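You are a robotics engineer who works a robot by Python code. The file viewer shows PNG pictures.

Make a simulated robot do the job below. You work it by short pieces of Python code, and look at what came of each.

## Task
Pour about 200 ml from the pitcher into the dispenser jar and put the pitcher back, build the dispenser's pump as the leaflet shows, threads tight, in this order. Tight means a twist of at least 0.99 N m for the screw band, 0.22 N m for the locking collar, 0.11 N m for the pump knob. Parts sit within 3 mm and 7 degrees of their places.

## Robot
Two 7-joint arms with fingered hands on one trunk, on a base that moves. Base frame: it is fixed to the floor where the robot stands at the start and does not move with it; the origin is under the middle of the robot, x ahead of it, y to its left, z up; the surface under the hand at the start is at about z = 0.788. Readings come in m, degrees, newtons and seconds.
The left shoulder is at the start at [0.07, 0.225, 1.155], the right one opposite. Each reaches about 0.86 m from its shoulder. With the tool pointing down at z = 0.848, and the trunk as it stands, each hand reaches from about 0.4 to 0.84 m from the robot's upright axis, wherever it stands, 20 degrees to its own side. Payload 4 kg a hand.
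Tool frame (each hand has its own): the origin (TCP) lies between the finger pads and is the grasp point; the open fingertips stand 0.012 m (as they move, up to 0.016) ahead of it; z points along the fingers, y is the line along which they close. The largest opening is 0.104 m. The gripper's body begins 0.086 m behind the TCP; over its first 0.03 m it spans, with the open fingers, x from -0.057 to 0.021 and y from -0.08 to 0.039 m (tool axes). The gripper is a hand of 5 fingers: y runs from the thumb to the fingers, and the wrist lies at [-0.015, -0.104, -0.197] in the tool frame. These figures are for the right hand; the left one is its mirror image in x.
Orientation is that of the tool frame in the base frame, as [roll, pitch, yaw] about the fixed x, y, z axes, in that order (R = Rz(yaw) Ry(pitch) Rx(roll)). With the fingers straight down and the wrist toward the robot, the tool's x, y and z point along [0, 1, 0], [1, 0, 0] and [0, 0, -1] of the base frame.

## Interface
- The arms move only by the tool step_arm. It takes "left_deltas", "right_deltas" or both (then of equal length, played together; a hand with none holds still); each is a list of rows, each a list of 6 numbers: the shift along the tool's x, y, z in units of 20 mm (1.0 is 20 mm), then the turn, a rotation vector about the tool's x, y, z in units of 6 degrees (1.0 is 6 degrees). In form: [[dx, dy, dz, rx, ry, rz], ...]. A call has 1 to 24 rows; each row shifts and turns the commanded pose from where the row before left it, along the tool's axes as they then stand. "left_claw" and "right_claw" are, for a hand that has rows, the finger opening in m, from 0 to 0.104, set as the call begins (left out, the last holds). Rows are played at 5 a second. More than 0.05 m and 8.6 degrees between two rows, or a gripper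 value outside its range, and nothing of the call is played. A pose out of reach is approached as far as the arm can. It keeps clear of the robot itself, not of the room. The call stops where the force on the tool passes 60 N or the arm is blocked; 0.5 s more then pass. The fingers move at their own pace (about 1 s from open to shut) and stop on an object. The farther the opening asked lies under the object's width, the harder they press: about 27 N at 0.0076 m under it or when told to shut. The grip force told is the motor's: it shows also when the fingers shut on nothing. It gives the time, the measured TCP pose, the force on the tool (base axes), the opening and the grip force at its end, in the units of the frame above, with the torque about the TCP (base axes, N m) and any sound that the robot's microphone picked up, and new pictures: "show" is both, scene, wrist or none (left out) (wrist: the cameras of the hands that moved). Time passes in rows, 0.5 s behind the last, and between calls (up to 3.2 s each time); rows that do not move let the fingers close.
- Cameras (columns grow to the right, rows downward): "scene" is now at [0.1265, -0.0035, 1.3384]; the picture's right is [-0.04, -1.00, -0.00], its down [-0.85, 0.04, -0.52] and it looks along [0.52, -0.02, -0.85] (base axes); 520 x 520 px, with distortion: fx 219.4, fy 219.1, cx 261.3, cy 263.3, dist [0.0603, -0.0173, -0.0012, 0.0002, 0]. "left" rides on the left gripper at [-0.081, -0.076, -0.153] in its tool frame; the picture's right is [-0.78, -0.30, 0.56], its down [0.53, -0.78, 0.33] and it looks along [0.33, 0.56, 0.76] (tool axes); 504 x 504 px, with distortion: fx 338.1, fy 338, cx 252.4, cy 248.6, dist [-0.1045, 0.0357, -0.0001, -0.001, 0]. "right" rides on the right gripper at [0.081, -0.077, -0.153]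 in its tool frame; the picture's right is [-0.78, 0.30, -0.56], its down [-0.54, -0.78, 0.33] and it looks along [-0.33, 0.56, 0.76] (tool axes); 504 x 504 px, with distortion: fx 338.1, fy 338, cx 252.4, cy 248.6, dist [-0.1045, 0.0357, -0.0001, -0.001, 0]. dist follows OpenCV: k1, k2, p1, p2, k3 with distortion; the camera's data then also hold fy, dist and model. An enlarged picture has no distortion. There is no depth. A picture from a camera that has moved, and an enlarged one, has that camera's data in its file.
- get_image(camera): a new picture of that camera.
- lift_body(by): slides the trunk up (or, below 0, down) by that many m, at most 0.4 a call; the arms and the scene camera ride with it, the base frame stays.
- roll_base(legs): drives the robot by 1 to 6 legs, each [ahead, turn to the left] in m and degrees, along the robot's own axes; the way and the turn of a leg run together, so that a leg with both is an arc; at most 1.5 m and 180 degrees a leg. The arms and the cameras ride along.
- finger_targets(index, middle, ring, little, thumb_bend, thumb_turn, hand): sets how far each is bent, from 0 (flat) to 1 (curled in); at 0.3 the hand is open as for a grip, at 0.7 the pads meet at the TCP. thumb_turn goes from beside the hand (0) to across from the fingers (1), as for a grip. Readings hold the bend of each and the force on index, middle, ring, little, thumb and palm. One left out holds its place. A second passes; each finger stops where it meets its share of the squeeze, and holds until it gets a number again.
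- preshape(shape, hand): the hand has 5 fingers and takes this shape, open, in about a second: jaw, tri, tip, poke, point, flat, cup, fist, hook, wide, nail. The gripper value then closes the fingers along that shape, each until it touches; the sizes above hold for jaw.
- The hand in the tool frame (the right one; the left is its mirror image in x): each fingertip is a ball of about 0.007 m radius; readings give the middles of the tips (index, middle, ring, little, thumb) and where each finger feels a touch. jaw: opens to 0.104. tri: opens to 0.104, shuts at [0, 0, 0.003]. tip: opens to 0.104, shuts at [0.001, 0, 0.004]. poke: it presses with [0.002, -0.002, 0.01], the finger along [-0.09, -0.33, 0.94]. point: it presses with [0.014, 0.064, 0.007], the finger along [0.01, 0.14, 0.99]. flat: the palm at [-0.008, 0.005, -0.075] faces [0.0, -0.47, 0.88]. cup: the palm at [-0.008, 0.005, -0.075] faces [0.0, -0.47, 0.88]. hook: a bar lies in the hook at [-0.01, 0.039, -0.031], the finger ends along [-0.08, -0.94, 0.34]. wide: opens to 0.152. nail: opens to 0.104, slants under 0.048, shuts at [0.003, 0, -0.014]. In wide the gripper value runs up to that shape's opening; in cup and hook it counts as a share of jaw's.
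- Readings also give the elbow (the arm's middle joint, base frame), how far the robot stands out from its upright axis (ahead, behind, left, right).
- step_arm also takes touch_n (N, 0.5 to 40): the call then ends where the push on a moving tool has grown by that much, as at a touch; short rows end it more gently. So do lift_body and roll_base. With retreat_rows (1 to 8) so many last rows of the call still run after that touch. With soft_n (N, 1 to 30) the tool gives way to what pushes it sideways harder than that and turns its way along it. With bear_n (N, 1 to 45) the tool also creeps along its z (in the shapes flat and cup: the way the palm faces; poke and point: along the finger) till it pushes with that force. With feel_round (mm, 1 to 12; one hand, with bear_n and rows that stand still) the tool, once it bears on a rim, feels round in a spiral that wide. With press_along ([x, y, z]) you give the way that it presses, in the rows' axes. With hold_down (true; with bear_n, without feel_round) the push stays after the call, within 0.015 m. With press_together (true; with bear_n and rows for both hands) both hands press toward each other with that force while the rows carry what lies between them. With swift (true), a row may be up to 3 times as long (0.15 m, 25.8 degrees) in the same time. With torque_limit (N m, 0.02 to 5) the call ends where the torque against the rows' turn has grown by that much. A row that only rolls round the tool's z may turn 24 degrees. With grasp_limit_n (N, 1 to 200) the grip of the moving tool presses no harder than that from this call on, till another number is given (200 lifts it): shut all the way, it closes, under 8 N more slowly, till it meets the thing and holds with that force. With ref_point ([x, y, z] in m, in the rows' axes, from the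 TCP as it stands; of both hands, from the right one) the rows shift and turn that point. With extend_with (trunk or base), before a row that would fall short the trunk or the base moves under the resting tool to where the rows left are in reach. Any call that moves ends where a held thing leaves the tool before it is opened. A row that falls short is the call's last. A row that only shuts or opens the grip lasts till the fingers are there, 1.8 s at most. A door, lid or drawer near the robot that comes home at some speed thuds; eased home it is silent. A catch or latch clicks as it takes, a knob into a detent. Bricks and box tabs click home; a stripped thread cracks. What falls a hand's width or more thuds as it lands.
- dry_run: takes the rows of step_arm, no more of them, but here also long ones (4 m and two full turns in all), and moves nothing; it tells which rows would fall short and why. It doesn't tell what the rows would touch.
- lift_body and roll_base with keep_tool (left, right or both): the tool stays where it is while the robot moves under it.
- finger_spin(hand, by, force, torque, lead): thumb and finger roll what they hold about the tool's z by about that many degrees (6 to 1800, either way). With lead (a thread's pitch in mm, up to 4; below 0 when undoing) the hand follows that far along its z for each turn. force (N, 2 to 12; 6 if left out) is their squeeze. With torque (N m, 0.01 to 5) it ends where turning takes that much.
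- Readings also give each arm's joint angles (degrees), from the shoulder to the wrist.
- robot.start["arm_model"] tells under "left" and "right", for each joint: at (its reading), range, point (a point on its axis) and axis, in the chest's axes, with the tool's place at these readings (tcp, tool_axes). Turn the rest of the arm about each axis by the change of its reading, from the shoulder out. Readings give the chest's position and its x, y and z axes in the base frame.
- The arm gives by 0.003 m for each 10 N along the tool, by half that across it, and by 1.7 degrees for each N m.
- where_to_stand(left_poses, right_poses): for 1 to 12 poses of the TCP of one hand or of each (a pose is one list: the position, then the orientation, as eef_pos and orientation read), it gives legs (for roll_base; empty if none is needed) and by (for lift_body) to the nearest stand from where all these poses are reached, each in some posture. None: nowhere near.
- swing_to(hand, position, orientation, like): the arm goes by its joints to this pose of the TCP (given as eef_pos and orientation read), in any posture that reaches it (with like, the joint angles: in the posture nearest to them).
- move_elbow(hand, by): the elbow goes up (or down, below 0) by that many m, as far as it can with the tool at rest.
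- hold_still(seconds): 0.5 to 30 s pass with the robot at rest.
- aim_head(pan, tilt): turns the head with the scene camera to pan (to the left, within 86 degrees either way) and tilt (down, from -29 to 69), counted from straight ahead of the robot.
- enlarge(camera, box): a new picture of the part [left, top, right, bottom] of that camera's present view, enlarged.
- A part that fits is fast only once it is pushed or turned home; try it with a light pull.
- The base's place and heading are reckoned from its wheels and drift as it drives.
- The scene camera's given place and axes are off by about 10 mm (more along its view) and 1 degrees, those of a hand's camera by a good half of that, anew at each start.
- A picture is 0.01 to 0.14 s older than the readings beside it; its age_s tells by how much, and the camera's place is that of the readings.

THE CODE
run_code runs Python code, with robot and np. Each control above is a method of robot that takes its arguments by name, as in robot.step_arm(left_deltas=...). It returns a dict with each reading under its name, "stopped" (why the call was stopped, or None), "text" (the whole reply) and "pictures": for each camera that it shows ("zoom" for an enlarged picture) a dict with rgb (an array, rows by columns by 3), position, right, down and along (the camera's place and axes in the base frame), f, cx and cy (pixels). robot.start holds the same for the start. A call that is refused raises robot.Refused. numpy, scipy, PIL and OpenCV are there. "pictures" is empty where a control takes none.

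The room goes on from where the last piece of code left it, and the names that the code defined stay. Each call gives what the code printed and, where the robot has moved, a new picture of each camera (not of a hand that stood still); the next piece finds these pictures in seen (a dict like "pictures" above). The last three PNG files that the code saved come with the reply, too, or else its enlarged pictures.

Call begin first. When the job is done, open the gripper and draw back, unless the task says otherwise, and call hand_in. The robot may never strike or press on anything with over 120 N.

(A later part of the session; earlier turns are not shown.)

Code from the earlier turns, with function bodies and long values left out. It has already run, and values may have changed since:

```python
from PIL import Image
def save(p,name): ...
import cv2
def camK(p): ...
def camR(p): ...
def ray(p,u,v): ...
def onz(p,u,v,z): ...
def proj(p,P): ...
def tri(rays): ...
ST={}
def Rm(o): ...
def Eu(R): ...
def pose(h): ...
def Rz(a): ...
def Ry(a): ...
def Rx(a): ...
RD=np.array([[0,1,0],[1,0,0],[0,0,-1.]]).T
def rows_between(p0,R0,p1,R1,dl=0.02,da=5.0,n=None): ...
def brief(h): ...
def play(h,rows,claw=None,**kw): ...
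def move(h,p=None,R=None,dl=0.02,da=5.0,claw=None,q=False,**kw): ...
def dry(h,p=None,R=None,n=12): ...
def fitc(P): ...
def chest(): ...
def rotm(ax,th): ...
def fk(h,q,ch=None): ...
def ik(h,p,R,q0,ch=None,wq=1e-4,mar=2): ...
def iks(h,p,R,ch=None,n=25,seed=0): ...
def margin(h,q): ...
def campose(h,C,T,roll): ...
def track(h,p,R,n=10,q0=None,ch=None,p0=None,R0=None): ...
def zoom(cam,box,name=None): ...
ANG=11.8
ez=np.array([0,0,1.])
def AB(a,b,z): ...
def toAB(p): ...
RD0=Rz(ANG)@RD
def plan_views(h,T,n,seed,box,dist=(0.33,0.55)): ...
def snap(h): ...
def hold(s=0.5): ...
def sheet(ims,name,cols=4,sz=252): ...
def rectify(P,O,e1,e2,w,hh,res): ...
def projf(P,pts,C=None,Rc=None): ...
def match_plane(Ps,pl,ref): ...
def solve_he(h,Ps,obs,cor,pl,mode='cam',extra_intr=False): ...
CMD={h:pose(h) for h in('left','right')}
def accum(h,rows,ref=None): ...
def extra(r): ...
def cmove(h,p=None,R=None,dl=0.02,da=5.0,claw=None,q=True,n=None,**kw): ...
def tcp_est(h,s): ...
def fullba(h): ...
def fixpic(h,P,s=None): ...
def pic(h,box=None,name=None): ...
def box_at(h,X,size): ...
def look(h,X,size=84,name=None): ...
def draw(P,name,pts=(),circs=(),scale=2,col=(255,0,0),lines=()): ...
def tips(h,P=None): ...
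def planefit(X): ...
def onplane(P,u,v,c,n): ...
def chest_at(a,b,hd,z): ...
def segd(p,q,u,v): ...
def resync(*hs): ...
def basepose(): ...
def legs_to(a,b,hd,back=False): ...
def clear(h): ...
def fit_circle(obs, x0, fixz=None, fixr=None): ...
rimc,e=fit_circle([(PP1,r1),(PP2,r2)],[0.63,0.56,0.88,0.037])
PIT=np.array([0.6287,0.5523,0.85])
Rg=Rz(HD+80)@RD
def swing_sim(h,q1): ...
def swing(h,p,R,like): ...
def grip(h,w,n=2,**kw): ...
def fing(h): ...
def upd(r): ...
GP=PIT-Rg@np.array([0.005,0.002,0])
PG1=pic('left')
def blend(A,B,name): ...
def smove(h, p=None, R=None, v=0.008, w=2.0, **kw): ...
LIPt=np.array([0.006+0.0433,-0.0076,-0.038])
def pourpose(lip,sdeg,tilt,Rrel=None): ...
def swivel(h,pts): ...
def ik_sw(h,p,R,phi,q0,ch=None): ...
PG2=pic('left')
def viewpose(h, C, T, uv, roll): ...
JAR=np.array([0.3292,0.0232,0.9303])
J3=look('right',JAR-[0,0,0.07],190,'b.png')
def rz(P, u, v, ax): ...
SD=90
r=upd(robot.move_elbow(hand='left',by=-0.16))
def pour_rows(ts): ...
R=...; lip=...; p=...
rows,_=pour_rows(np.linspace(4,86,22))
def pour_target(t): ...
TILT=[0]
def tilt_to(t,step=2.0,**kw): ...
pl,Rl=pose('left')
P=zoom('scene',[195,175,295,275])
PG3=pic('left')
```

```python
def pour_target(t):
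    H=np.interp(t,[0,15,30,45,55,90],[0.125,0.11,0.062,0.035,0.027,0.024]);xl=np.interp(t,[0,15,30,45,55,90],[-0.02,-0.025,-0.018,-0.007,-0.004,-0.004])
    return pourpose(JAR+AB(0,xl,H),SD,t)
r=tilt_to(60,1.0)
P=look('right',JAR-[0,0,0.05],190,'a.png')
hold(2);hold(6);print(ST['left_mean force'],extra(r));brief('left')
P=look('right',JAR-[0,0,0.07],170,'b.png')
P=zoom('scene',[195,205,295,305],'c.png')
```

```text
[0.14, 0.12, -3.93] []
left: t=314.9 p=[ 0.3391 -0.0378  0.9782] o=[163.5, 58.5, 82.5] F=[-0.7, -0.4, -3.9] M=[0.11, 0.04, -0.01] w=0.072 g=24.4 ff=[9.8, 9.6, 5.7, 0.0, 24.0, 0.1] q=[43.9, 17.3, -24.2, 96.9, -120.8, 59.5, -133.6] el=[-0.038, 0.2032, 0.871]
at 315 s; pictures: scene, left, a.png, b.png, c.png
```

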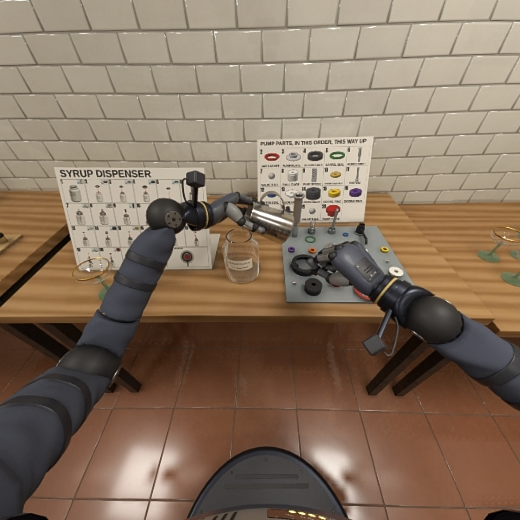

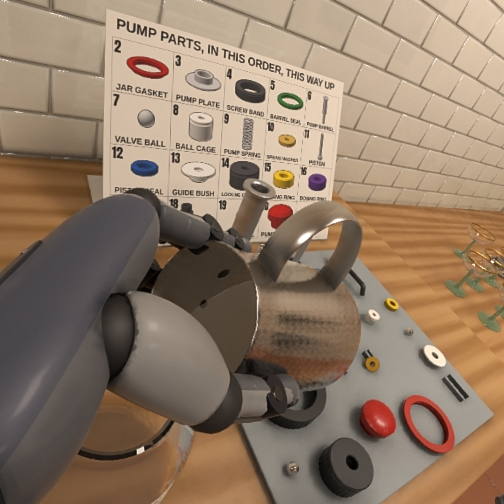

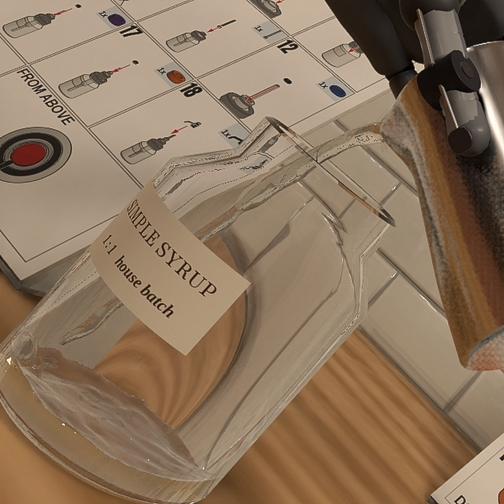

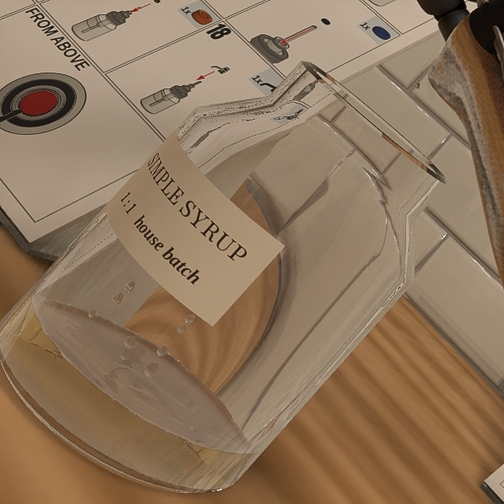

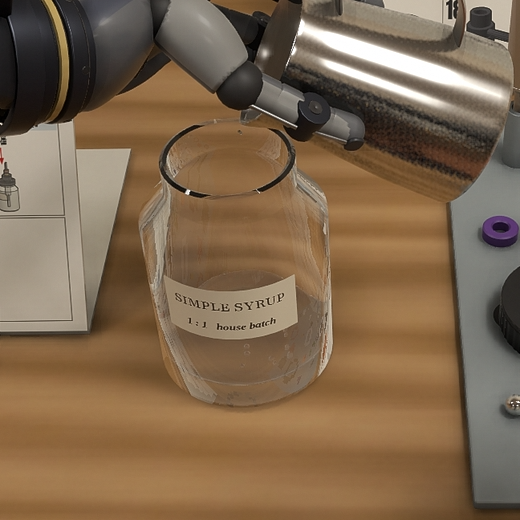

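```python
tilt_to(54,1.5)
def upright(h,T,w,hh,res=0.0002,size=120):
    P=look(h,T,size);d=np.array(T)-P['position'];d[2]=0;d/=np.linalg.norm(d);e1=np.cross(d,ez)
    O=np.array(T)-e1*w/2+ez*hh/2
    im,_=rectify(P,O,e1,-ez,w,hh,res);return im,P,(O,e1,res)
def oncyl(P,u,v,c,r,far=False):
    o,w=ray(P,u,v);d=o[:2]-c[:2];A=w[:2]@w[:2];B=d@w[:2];C=d@d-r*r;t=(-B+(1 if far else -1)*np.sqrt(max(B*B-A*C,0)))/A;return o+t*w
hold(3)
def unroll(P,c,r,z0,z1,res=0.0001,a=50):
    d=P['position']-c;a0=np.arctan2(d[1],d[0]);an=a0+np.arange(-a,a,np.degrees(res/r))*np.pi/180;zs=np.arange(z1,z0,-res)
    A,Z=np.meshgrid(an,zs);pts=np.c_[c[0]+r*np.cos(A).ravel(),c[1]+r*np.sin(A).ravel(),Z.ravel()]
    uv=projf(P,pts).reshape(len(zs),len(an),2).astype(np.float32)
    im=cv2.remap(np.asarray(P['rgb']).astype(np.uint8),uv[...,0],uv[...,1],cv2.INTER_CUBIC)
    for z in np.arange(np.ceil(z0*200)/200,z1,0.005):
        y=int(round((z1-z)/res));cv2.line(im,(0,y),(25,y),(255,0,0),1);cv2.putText(im,'%.3f'%z,(28,y+4),0,0.4,(255,0,0),1)
    return im
PJ=look('right',np.r_[JAR[:2],0.805],120,'b.png')
Image.fromarray(unroll(PJ,JAR,0.05,0.775,0.835)).save('a.png')
hold(10);print(ST['left_mean force'])
```

```text
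[-0.05, -0.1, -3.94]
at 329 s; pictures: scene, left, b.png, a.png
```

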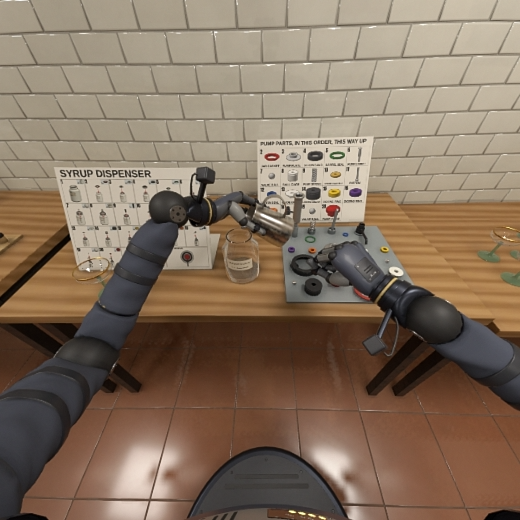

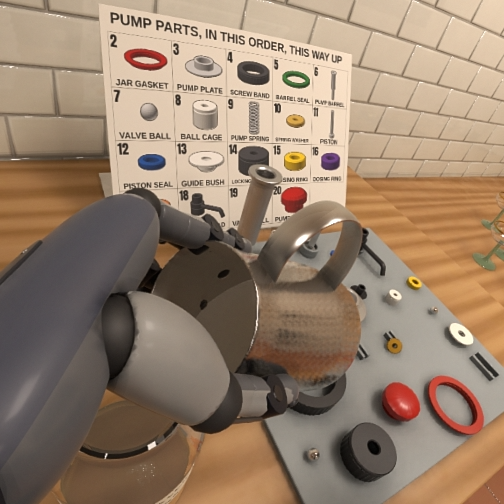

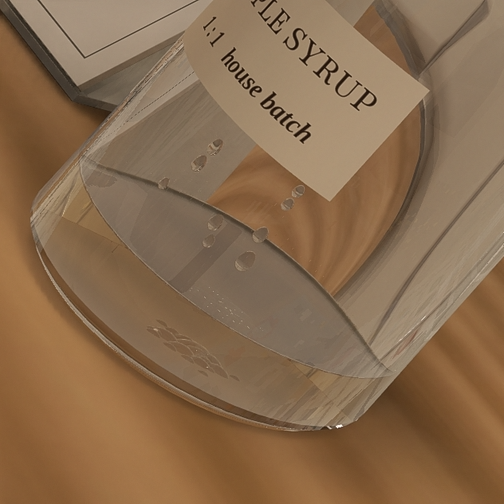

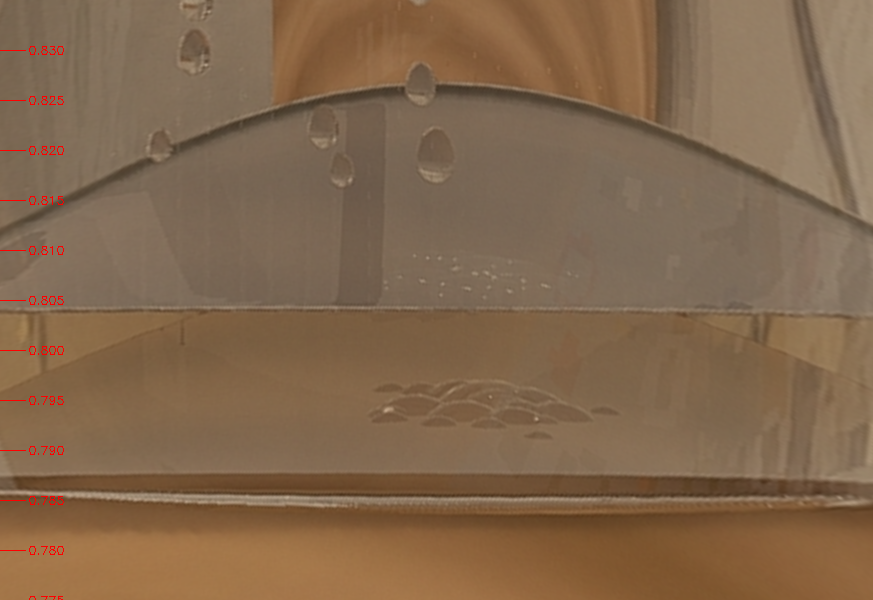

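```python
print([rz(PJ,*uv,JAR) for uv in[(80,153),(392,373),(31,222),(345,428)]])
hold(20);Wa=ST['left_mean force'][2];print('w',Wa)
for t in(63,64.5):
    tilt_to(t,1.0);hold(3);hold(6);print(t,ST['left_mean force'])
    if ST['left_mean force'][2]>-3.52: break
hold(20);Wb=ST['left_mean force'][2];print('w',Wb)
PJ2=look('right',np.r_[JAR[:2],0.805],120,'b.png')
Image.fromarray(unroll(PJ2,JAR,0.05,0.775,0.835)).save('a.png');fing('left')
```

```text
[array([0.0497, 0.8006]), array([-0.0504,  0.8005]), array([0.0472, 0.7785]), array([-0.0508,  0.7806])]
w -4.0
63 [0.03, 0.0, -3.68]
64.5 [-0.01, -0.04, -3.52]
w -3.51
  left w=0.072 g=24.2 ff=[9.6, 9.8, 5.6, 0.1, 23.7, 0.0] bend=[0.36, 0.41, 0.48, 0.42, 0.48, 0.99] F=[0.5, 0.1, -3.8] M=[0.11, 0.01, -0.01]
   tips=[[-0.0062, 0.0483, 0.0064], [0.0121, 0.045, 0.0051], [0.0352, 0.0313, 0.0054], [0.0468, 0.0454, -0.013], [-0.0024, -0.0396, 0.0041]] {'left_touch': [[-0.0063, 0.032, -0.0376], [0.0123, 0.0411, 0.006], [0.0333, 0.0296, 0.0039], None, [-0.0019, -0.0344, 0.0038]]}
at 392 s; pictures: scene, left, b.png, a.png
```

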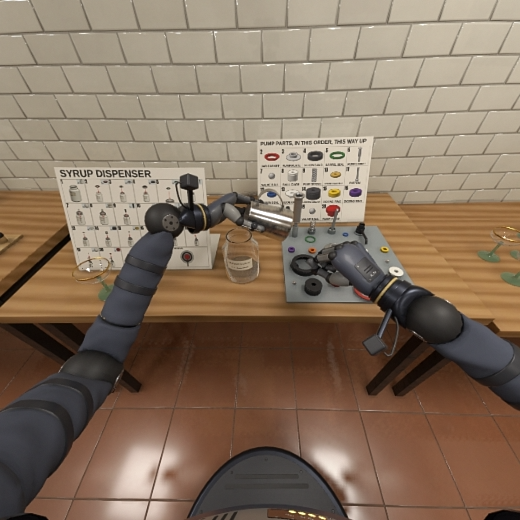

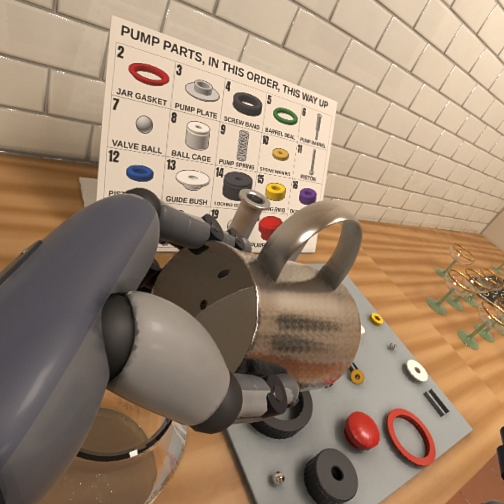

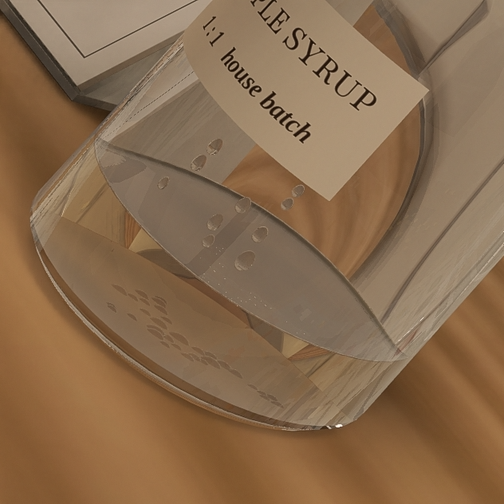

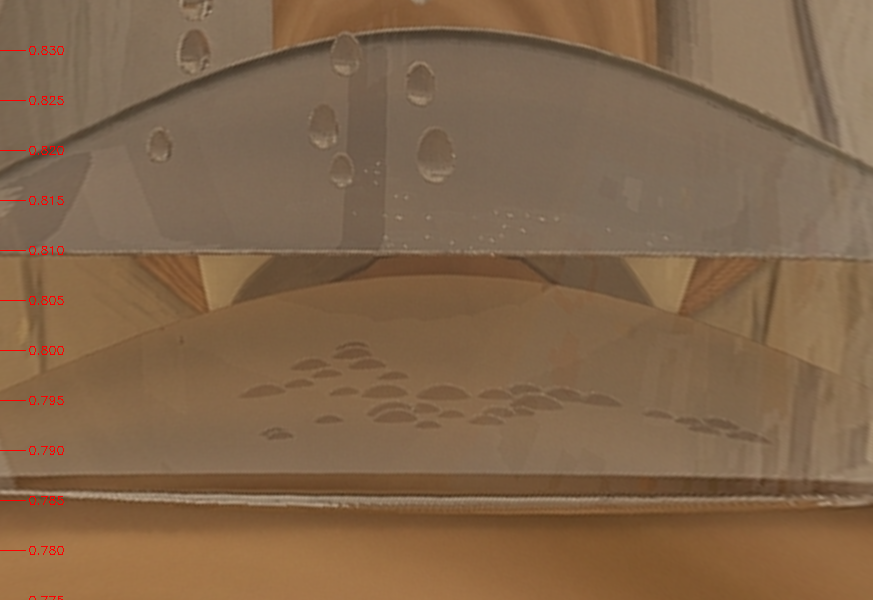

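```python
hold(30);Wb2=ST['left_mean force'][2];print(Wb2)
tilt_to(66.8,0.8);hold(5);tilt_to(58,1.5);hold(3)
ws=[]
for i in range(2): hold(30);ws.append(ST['left_mean force'][2])
print(ws)
PJ3=look('right',np.r_[JAR[:2],0.805],120)
Image.fromarray(unroll(PJ3,JAR,0.05,0.775,0.835)).save('a.png')
im,P,(O,e1,res)=upright('right',np.r_[JAR[:2],0.86],0.14,0.17,0.00017,190)
for x in np.arange(-0.06,0.0601,0.01):
    u=int(round((x+0.07)/res));cv2.line(im,(u,0),(u,im.shape[0]),(255,0,0) if abs(abs(x)-0.05)<1e-6 else (0,0,255),1) if abs(abs(x)-0.05)<1e-6 or abs(x)<1e-6 else None
Image.fromarray(im).save('b.png');fing('left')
```

```text
-3.45
[-3.23, -3.28]
  left w=0.072 g=24.1 ff=[9.6, 9.8, 5.7, 0.1, 23.8, 0.1] bend=[0.36, 0.41, 0.48, 0.42, 0.48, 0.99] F=[-0.4, -0.7, -3.1] M=[0.09, 0.02, 0.03]
   tips=[[-0.0062, 0.0483, 0.0064], [0.0121, 0.045, 0.0051], [0.0352, 0.0313, 0.0054], [0.0468, 0.0454, -0.013], [-0.0024, -0.0396, 0.0041]] {'left_touch': [[-0.0058, 0.0322, -0.0381], [0.0124, 0.042, 0.0046], [0.0327, 0.0296, 0.0042], None, [-0.0024, -0.0342, 0.0042]]}
at 493 s; pictures: scene, left, a.png, b.png
```

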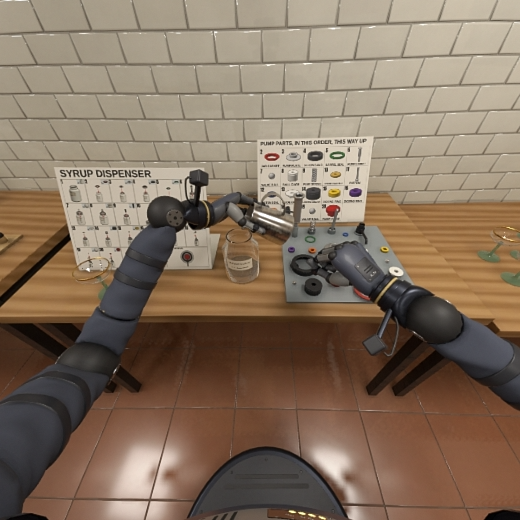

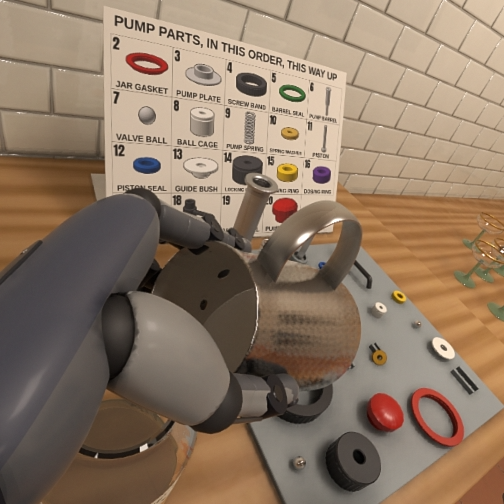

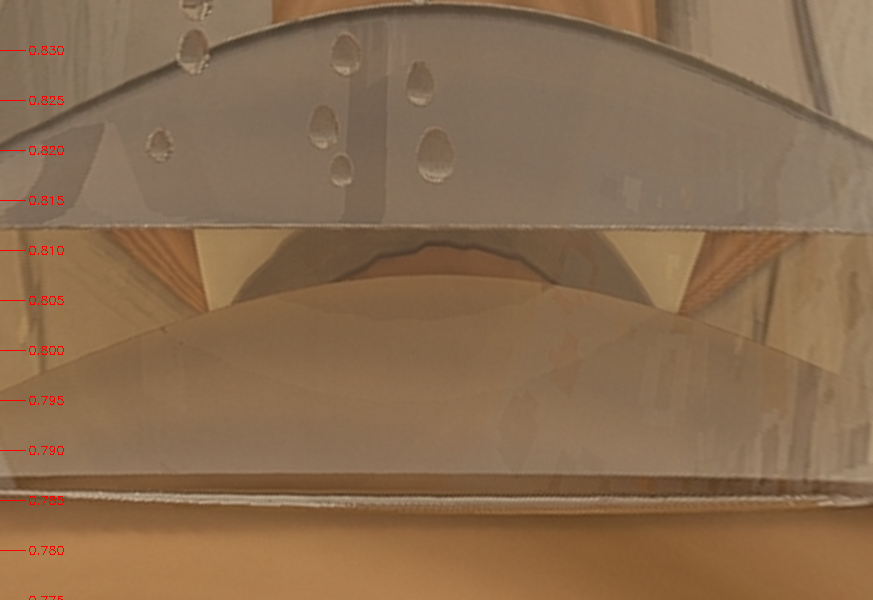

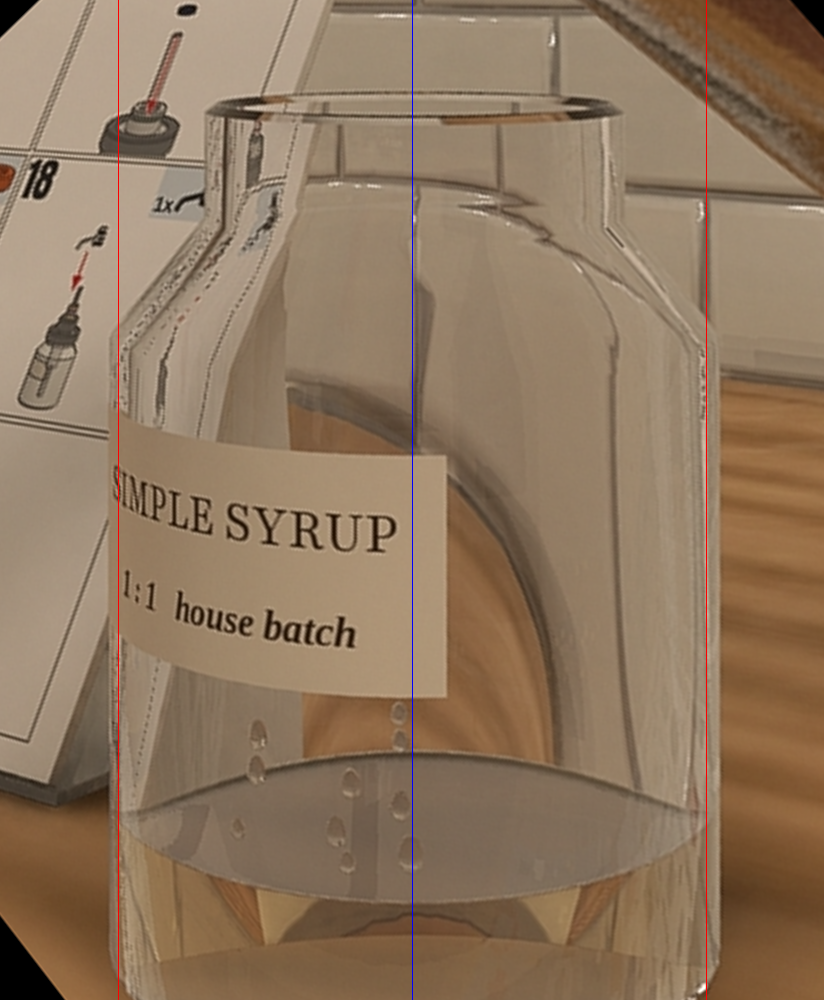

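```python
g=np.mgrid[-0.045:0.045:0.001,-0.045:0.045:0.001,0.0015:0.102:0.001]
rin=np.interp(g[2],[0,0.02,0.059,0.09,0.102],[0.041,0.0408,0.0375,0.0345,0.034]);ins=np.hypot(g[0],g[1])<rin
for zl in(0.045,0.048,0.051): print('V0',zl,(ins&(g[2]<zl)).sum()/1000)
for t in(45,50,55,60,64.5,66.8,69,72): print(t,(ins&((g[2]-0.1)*np.cos(np.radians(t))-(g[0]-0.043)*np.sin(np.radians(t))<0)).sum()/1000)
tilt_to(69.2,1.0);hold(5);tilt_to(58,1.5);hold(3)
hold(30);print(ST['left_mean force'])
PJ4=look('right',np.r_[JAR[:2],0.805],120)
Image.fromarray(unroll(PJ4,JAR,0.05,0.775,0.835)).save('a.png')
```

```text
V0 0.045 223.752
V0 0.048 237.791
V0 0.051 251.646
45 271.211
50 230.855
55 185.38
60 142.488
64.5 107.652
66.8 91.331
69 76.718
72 58.513
[0.02, 0.03, -3.04]
at 537 s; pictures: scene, a.png
```

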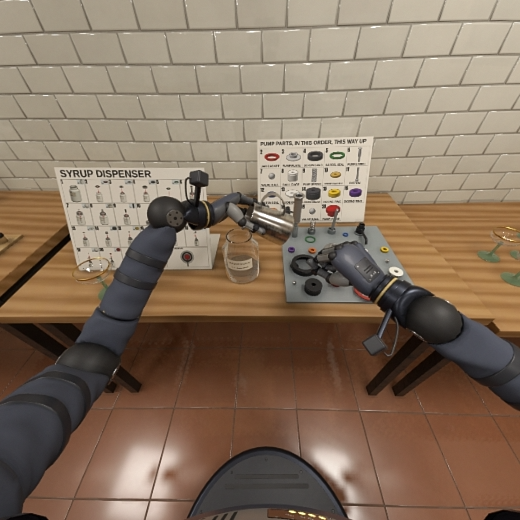

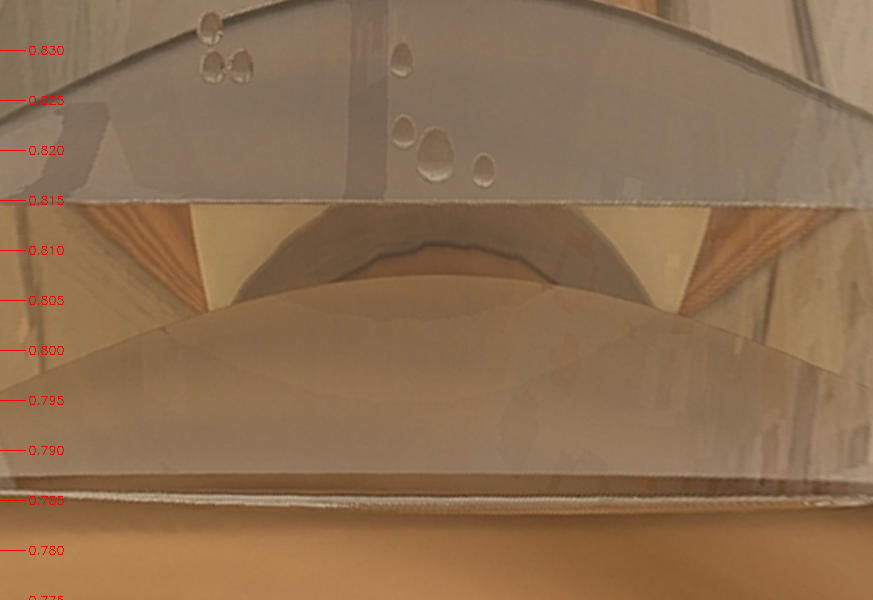

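```python
tilt_to(0,2.0);brief('left')
r=upd(robot.move_elbow(hand='left',by=0.13));print(extra(r));brief('left')
# right hand back to a high neutral pose
cmove('right',AB(0.22,-0.33,1.0),Rz(10)@RD0@Rx(-20),q=False)
cmove('right',AB(0.24,-0.40,1.03),RD0,q=False)
r=upd(robot.preshape(shape='jaw',hand='right'))
ok=smove('left',AB(0.22,0.04,1.01),Rz(ANG+15)@RD,v=0.012,w=2.5);brief('left');fing('left')
P=zoom('scene',[195,205,295,305],'a.png')
```

```text
left: t=543.2 p=[ 0.3421 -0.045   1.0151] o=[180.0, -0.4, 91.6] F=[0.4, -0.1, -3.0] M=[0.02, -0.01, 0.03] w=0.0717 g=23.9 ff=[9.9, 9.8, 4.2, 0.0, 23.2, 0.0] q=[87.0, 12.1, -62.6, 82.4, -127.7, 93.5, -131.1] el=[0.0629, 0.1826, 1.0801]
[]
left: t=544.7 p=[ 0.3431 -0.0445  1.0155] o=[-179.8, -0.2, 91.7] F=[0.8, 0.0, -2.8] M=[-0.01, 0.01, -0.03] w=0.0717 g=23.6 ff=[10.0, 9.7, 4.2, 0.0, 23.2, 0.0] q=[113.0, 15.9, -100.4, 82.3, -98.9, 68.8, -120.4] el=[0.0305, 0.1982, 1.2083]
right: t=547.2 p=[ 0.2806 -0.2772  1.0018] o=[160.5, 0.2, 112.2] F=[0.1, -0.2, 0.5] M=[-0.01, -0.01, -0.02] w=0.0 g=0.1 ff=[0.1, 0.0, 0.0, 0.1, 0.1, 0.1] q=[50.2, 55.0, -27.3, 133.4, -132.1, 87.0, -136.6] el=[0.0653, -0.5996, 0.9743]
right: t=548.6 p=[ 0.3141 -0.3419  1.0318] o=[-179.9, 0.2, 102.0] F=[-0.3, 0.1, -0.1] M=[-0.02, 0.0, 0.01] w=0.0 g=0.0 ff=[0.0, 0.0, 0.0, 0.0, 0.0, 0.1] q=[69.9, 54.7, -36.4, 112.2, -116.8, 102.6, -140.0] el=[0.097, -0.5915, 1.0341]
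left: t=555.6 p=[0.2063 0.0854 1.0096] o=[180.0, -0.5, 116.8] F=[0.6, -0.3, -3.2] M=[-0.05, 0.01, -0.01] w=0.0716 g=24.1 ff=[9.7, 10.0, 4.2, 0.1, 23.1, 0.0] q=[122.4, 40.2, -105.5, 116.3, -102.6, 84.1, -90.6] el=[-0.0665, 0.3063, 1.2243]
  left w=0.0716 g=24.1 ff=[9.7, 10.0, 4.2, 0.1, 23.1, 0.0] bend=[0.36, 0.41, 0.48, 0.42, 0.48, 0.98] F=[0.6, -0.3, -3.2] M=[-0.05, 0.01, -0.01]
   tips=[[-0.0062, 0.0483, 0.0064], [0.0104, 0.0457, 0.0047], [0.0352, 0.0313, 0.0054], [0.0468, 0.0454, -0.013], [-0.0029, -0.0381, 0.0049]] {'left_touch': [[-0.0066, 0.032, -0.0373], [0.011, 0.0408, 0.0051], [0.0315, 0.029, 0.0042], None, [-0.0023, -0.0342, 0.0035]]}
at 556 s; pictures: scene, right, left, a.png
```

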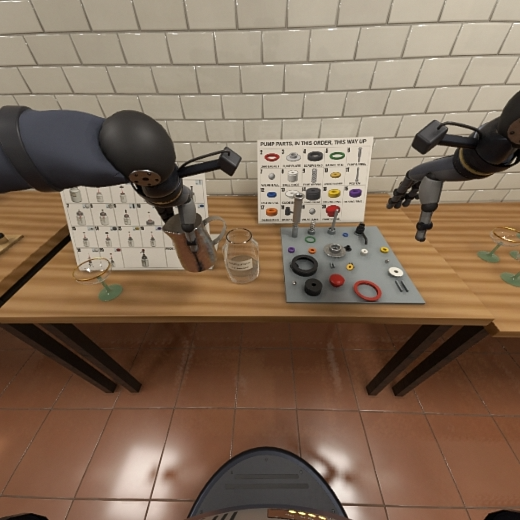

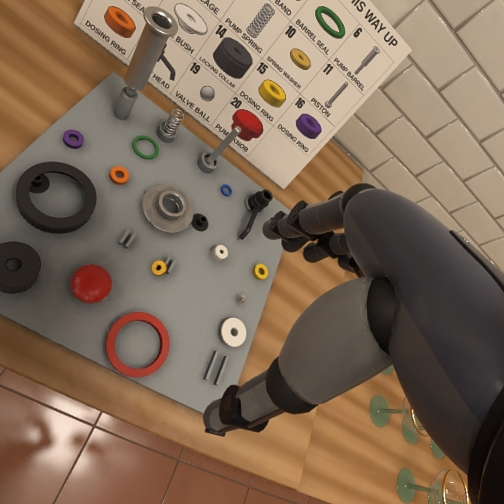

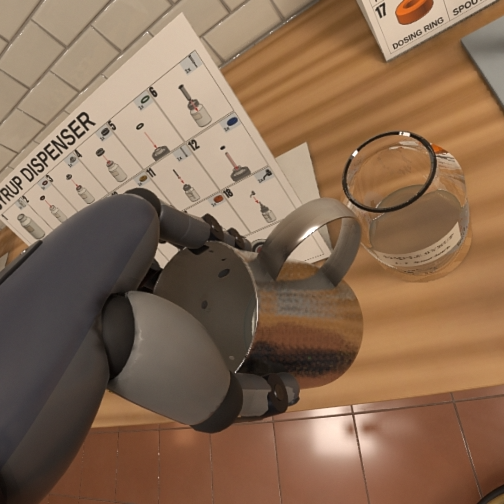

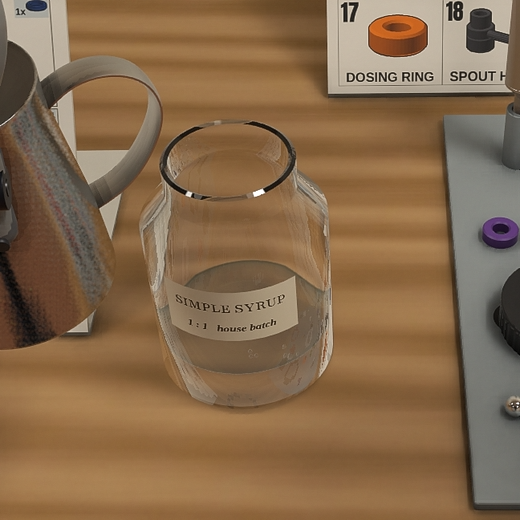

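```python
r=upd(robot.lift_body(by=0.16));print(extra(r),r['stopped'])
r=upd(robot.lift_body(by=0.17,keep_tool='left'));print(extra(r),r['stopped'],chest()[0]);resync();brief('left');brief('right')
L=legs_to(0.0,0.21,-40.4);print(L)
r=upd(robot.roll_base(legs=[L[0],L[1],[0,L[2][1]/2],[0,L[2][1]/2]]));print(extra(r),r['stopped'],basepose());resync()
r=upd(robot.aim_head(pan=35,tilt=55));brief('left');fing('left')
```

```text
[] None
[] None [-0.2658 -0.1712  1.4131]
left: t=564.4 p=[0.2072 0.0853 1.1696] o=[180.0, -0.5, 116.8] F=[-0.9, 0.5, -2.9] M=[0.0, 0.0, 0.0] w=0.0715 g=23.1 ff=[9.7, 9.8, 4.2, 0.0, 23.1, 0.0] q=[105.5, 38.1, -117.3, 119.9, -126.2, 75.3, -75.2] el=[-0.0265, 0.3072, 1.4781]
right: t=564.4 p=[ 0.3153 -0.342   1.3606] o=[-179.9, 0.1, 101.9] F=[-0.2, 0.2, -0.2] M=[0.0, 0.01, -0.01] w=0.0961 g=0.0 ff=[0.0, 0.0, 0.0, 0.0, 0.0, 0.0] q=[71.2, 54.8, -37.0, 111.8, -116.2, 102.8, -139.9] el=[0.0984, -0.5914, 1.3639]
[[0, 47.4279752479151], [0.4375593030490001, 0], [0, -88.5279752479151]]
[] None (array([-0.0009,  0.2203]), -40.400000000000006)
left: t=575.9 p=[0.4743 0.0949 1.1696] o=[-180.0, -0.3, 75.2] F=[-0.1, -0.6, -3.1] M=[-0.01, 0.02, -0.02] w=0.0707 g=22.4 ff=[9.3, 9.9, 4.2, 0.0, 22.4, 0.1] q=[105.5, 38.3, -117.1, 120.0, -126.2, 75.2, -75.3] el=[0.445, 0.4186, 1.4741]
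  left w=0.0707 g=22.4 ff=[9.3, 9.9, 4.2, 0.0, 22.4, 0.1] bend=[0.36, 0.41, 0.48, 0.42, 0.48, 0.98] F=[-0.1, -0.6, -3.1] M=[-0.01, 0.02, -0.02]
   tips=[[-0.0062, 0.0483, 0.0064], [0.0104, 0.0457, 0.0047], [0.0352, 0.0313, 0.0054], [0.0468, 0.0454, -0.013], [-0.0029, -0.0381, 0.0049]] {'left_touch': [[-0.0069, 0.0333, -0.0372], [0.0113, 0.0422, 0.0057], [0.0318, 0.0299, 0.004], None, [-0.0026, -0.0325, 0.0042]]}
at 576 s; pictures: scene, right, left
```

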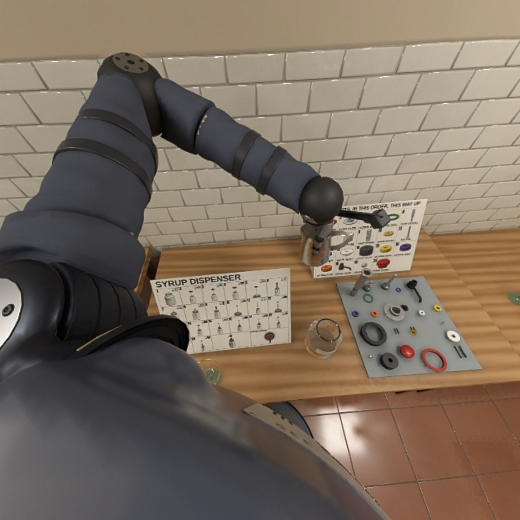

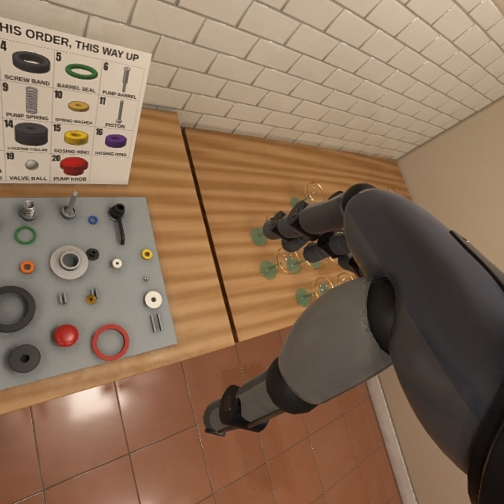

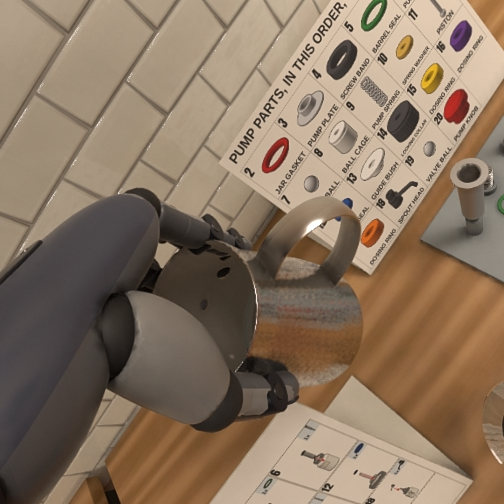

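```python
ok=smove('left',AB(0.66,0.33,1.15),Rz(ANG+45)@RD,v=0.015,w=3);brief('left');clear('left')
ok=ok and smove('left',GP+[-0.035,0,0.14],Rg,v=0.012,w=2.5);brief('left');clear('left')
ok=ok and smove('left',GP+[-0.01,0,0.02],Rg,v=0.008,w=2.5);brief('left');clear('left');hold()
PG4=pic('left');blend(PG1,PG4,'a.png')
```

```text
left: t=587.1 p=[0.5789 0.4598 1.1498] o=[-179.9, -0.2, 146.8] F=[-0.4, 0.6, -3.5] M=[-0.01, -0.02, 0.0] w=0.0704 g=22.8 ff=[8.9, 9.9, 4.2, 0.0, 22.2, 0.1] q=[107.9, 81.1, -121.9, 111.8, -125.4, 93.5, -60.7] el=[0.3375, 0.6268, 1.4237]
  elbow [0.46  0.547 1.425] wrist [0.575 0.269 1.348] axis-to-leaflet 0.195 chest z 1.4147
left: t=593.4 p=[0.6001 0.5509 0.9893] o=[179.9, -0.2, 176.5] F=[-0.1, 0.2, -2.0] M=[0.01, -0.03, -0.02] w=0.0703 g=22.8 ff=[8.9, 9.9, 4.3, 0.0, 22.2, 0.0] q=[83.9, 69.6, -125.1, 80.9, -115.3, 75.5, -39.6] el=[0.3817, 0.584, 1.3885]
  elbow [0.494 0.493 1.389] wrist [0.659 0.321 1.188] axis-to-leaflet 0.19 chest z 1.4141
left: t=599.5 p=[0.6252 0.551  0.8702] o=[179.9, -0.2, 176.4] F=[0.1, 0.3, -3.9] M=[-0.02, -0.03, 0.01] w=0.0703 g=22.4 ff=[8.8, 10.0, 4.3, 0.0, 22.2, 0.1] q=[62.9, 51.3, -122.1, 50.5, -106.1, 59.5, -44.0] el=[0.4093, 0.5017, 1.3035]
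  elbow [0.504 0.409 1.304] wrist [0.683 0.315 1.068] axis-to-leaflet 0.163 chest z 1.4141
at 601 s; pictures: scene, left, a.png
```

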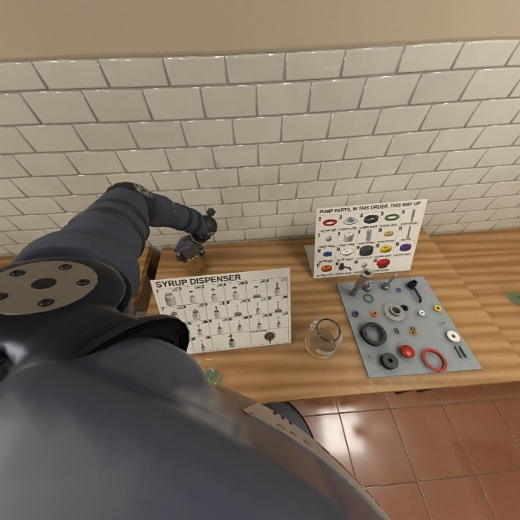

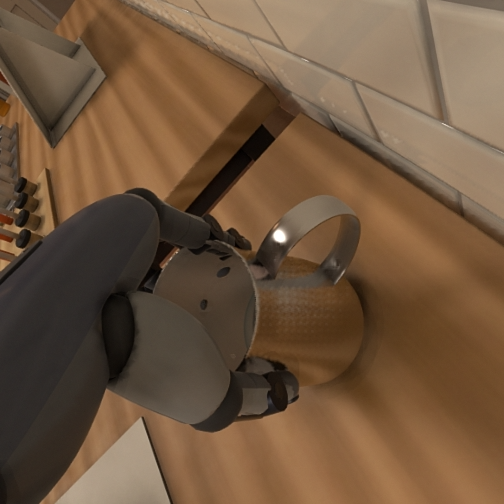

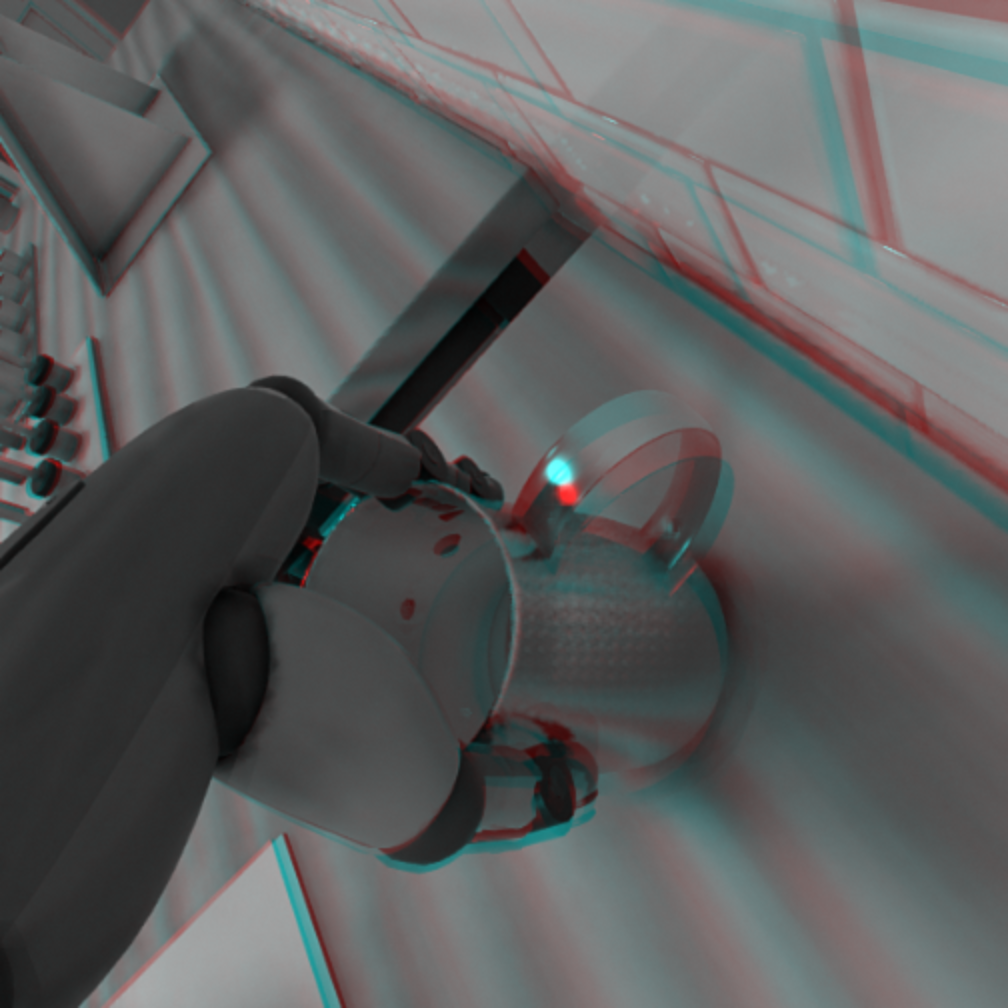

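```python
Rg2=Rg@Rx(2.5)
smove('left',GP+[-0.004,0,0.012],Rg2,v=0.004)
r=cmove('left',GP+[-0.004,0,-0.004],Rg2,dl=0.001,touch_n=3,q=False)
hold(1);print(ST['left_mean force'])
grip('left',0.085,n=3);grip('left',0.104,n=4)
resync('left')
cmove('left',pose('left')[0]+Rg@np.array([0,0.003,0])+[0,0,0.03],dl=0.004,q=False,touch_n=3);fing('left')
```

```text
! ["stopped in row 8 (left hand): the force on the tool changed by as much as was asked; the commanded pose now lies on the row's line, as far along as the tool got"]
  STOP stopped in row 8 (left hand): the force on the tool changed by as much as was asked; the commanded pose now lies on the row's line, as far along as the tool got
left: t=606.6 p=[0.6309 0.5507 0.8574] o=[-177.3, 0.0, 176.6] F=[-0.2, -0.3, -1.6] M=[0.0, -0.01, 0.01] w=0.0703 g=23.5 ff=[9.3, 9.8, 4.6, 0.0, 22.6, 0.0] q=[59.9, 49.7, -119.9, 44.7, -102.3, 56.2, -48.9] el=[0.4067, 0.4931, 1.2896]
[-0.29, -0.36, -1.65]
  left w=0.0889 g=0.0 ff=[0.0, 0.0, 0.0, 0.1, 0.0, 0.0] bend=[0.3, 0.37, 0.37, 0.38, 0.38, 0.98] F=[-0.4, -0.7, -0.4] M=[0.01, -0.02, 0.03]
   tips=[[-0.0055, 0.0575, 0.0034], [0.0116, 0.0489, 0.0036], [0.0279, 0.0501, -0.0001], [0.043, 0.0496, -0.0155], [0.0001, -0.0505, 0.0035]] {}
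  left w=0.0971 g=0.0 ff=[0.1, 0.1, 0.0, 0.0, 0.1, 0.1] bend=[0.3, 0.3, 0.3, 0.33, 0.33, 0.97] F=[0.3, 0.0, 0.2] M=[-0.03, -0.01, 0.02]
   tips=[[-0.0062, 0.0588, 0.003], [0.0112, 0.0591, 0.0035], [0.0276, 0.0586, 0.0003], [0.043, 0.0546, -0.0177], [-0.0002, -0.059, 0.0023]] {}
left: t=618.1 p=[0.6302 0.5538 0.8876] o=[-177.4, 0.1, 176.6] F=[-0.5, -0.1, -0.7] M=[-0.01, -0.04, 0.0] w=0.0971 g=0.1 ff=[0.1, 0.0, 0.0, 0.1, 0.0, 0.0] q=[65.1, 54.6, -120.8, 53.2, -105.5, 59.4, -46.5] el=[0.4065, 0.5142, 1.3212]
  left w=0.0971 g=0.1 ff=[0.1, 0.0, 0.0, 0.1, 0.0, 0.0] bend=[0.3, 0.3, 0.3, 0.33, 0.33, 0.97] F=[-0.5, -0.1, -0.7] M=[-0.01, -0.04, 0.0]
   tips=[[-0.0062, 0.0588, 0.003], [0.0112, 0.0591, 0.0035], [0.0276, 0.0586, 0.0003], [0.043, 0.0546, -0.0177], [-0.0002, -0.059, 0.0023]] {}
at 618 s; pictures: scene, left
```

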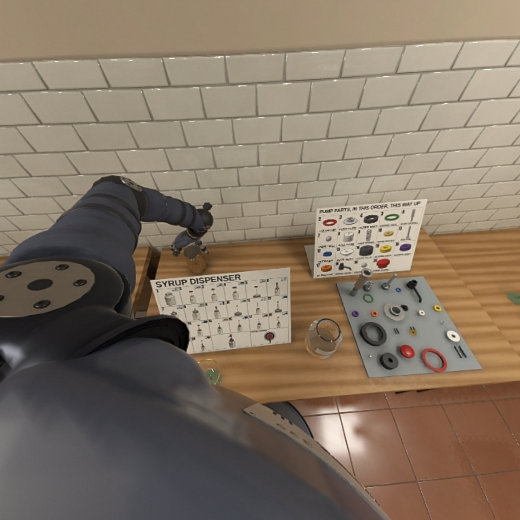

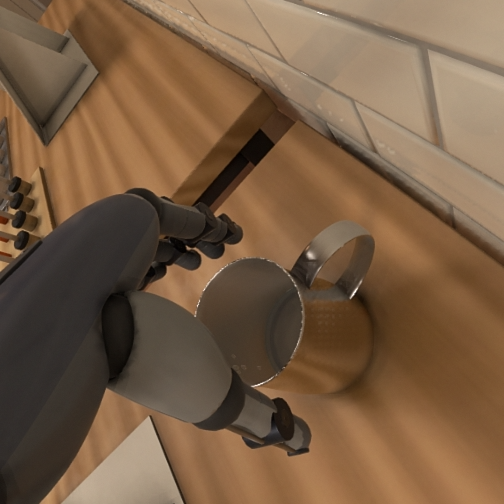

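```python
cmove('left',np.r_[CMD['left'][0][:2]+[-0.02,0],1.0],Rg,dl=0.012);hold()
P=look('left',PIT,170);draw(P,'a.png',circs=[(rimc[:3],0.035)],pts=[lip[0]])
cmove('left',AB(0.62,0.33,1.17),Rz(ANG+45)@RD,dl=0.02,da=4)
cmove('left',AB(0.44,0.12,1.2),Rz(ANG-15)@RD,dl=0.02,da=4,q=False)
keys={'barrel':(0.52,-0.21,0.95),'spout':(0.53,-0.45,0.83),'ball':(0.25,-0.2,0.80),'gasket':(0.25,-0.40,0.80),'bush':(0.33,-0.5,0.8),'jar0':(0.3275,-0.044,0.93),'jar1':(0.3275,-0.044,1.1)}
for (a,b,cz) in[(-0.12,-0.15,1.36),(-0.12,-0.05,1.36)]:
  ch=chest_at(a,b,0,cz);print(a,b,cz)
  for k,v in keys.items():
    o=[]
    for yaw in(60,30,0,-30,-60,-90):
        q,e=ik_sw('right',AB(*v),Rz(yaw)@RD0,70,[60,40,-60,80,60,-80,40],ch)
        o.append(str(q[4:].round().astype(int).tolist())+('' if e<1e-3 else 'x'))
    print('  ',k,' '.join(o),q[:4].round())
```

```text
left: t=632.7 p=[0.4061 0.2057 1.2003] o=[179.8, 0.0, 87.2] F=[-0.1, 0.3, -0.1] M=[-0.02, 0.04, 0.02] w=0.0971 g=0.0 ff=[0.0, 0.0, 0.1, 0.0, 0.0, 0.0] q=[104.7, 54.4, -109.2, 143.9, -124.2, 95.2, -63.8] el=[0.4251, 0.5023, 1.4577]
-0.12 -0.15 1.36
   barrel [81, -48, -32] [47, -48, 22] [27, -64, 64] [24, -81, 91] [29, -93, 112] [14, -91, 123]x [ 67. -21. -57.   7.]
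   spout [1, -60, -101]x [86, -35, -42] [37, -34, 30] [18, -52, 74] [19, -67, 99] [14, -69, 113]x [ 57.   1. -56.   7.]
   ball [29, -33, 12] [-3, -50, 69] [-4, -75, 104] [10, -93, 130] [27, -102, 153] [44, -104, 173] [  46.    3. -101.   73.]
   gasket [70, -43, -54] [32, -32, 2] [-6, -47, 64] [-10, -73, 103] [5, -93, 131] [24, -103, 155] [ 31.  35. -81.  93.]
   bush [89, -52, -77] [65, -35, -32] [20, -36, 34] [0, -57, 80] [4, -79, 110] [18, -93, 133] [ 28.  38. -61.  80.]
   jar0 [40, -49, 25] [21, -66, 67] [19, -87, 96] [26, -102, 120] [38, -109, 142] [51, -111, 160] [ 59. -25. -93.  42.]
   jar1 [54, -68, 28] [38, -85, 64] [33, -105, 92] [38, -120, 117] [48, -129, 142] [62, -131, 167] [ 74. -20. -81.  62.]
-0.12 -0.05 1.36
   barrel [87, -52, -44] [55, -47, 9] [30, -60, 55] [23, -78, 85] [27, -93, 109] [35, -100, 127] [ 65.   2. -77.  38.]
   spout [-4, -61, -108]x [1, -49, -84]x [58, -30, 1] [24, -43, 60] [19, -58, 90] [13, -63, 106]x [ 57.   9. -53.   7.]
   ball [51, -34, -23] [5, -38, 44] [-10, -63, 90] [-1, -87, 121] [17, -100, 146] [35, -105, 168] [ 41.  20. -95.  86.]
   gasket [82, -53, -76] [61, -37, -36] [15, -35, 29] [-8, -57, 80] [-3, -81, 113] [13, -97, 139] [ 15.  43. -57.  95.]
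   bush [97, -62, -95] [84, -42, -59] [45, -32, 2] [9, -45, 61] [4, -67, 95] [13, -85, 120] [ 19.  42. -45.  76.]
   jar0 [44, -49, 14] [20, -64, 60] [15, -85, 92] [22, -103, 119] [36, -113, 143] [51, -117, 166] [ 58.  -4. -91.  70.]
   jar1 [59, -67, 20] [40, -83, 58] [33, -104, 88] [38, -122, 116] [50, -132, 143] [66, -135, 172] [ 71.  -2. -80.  85.]
at 633 s; pictures: scene, left, a.png
```

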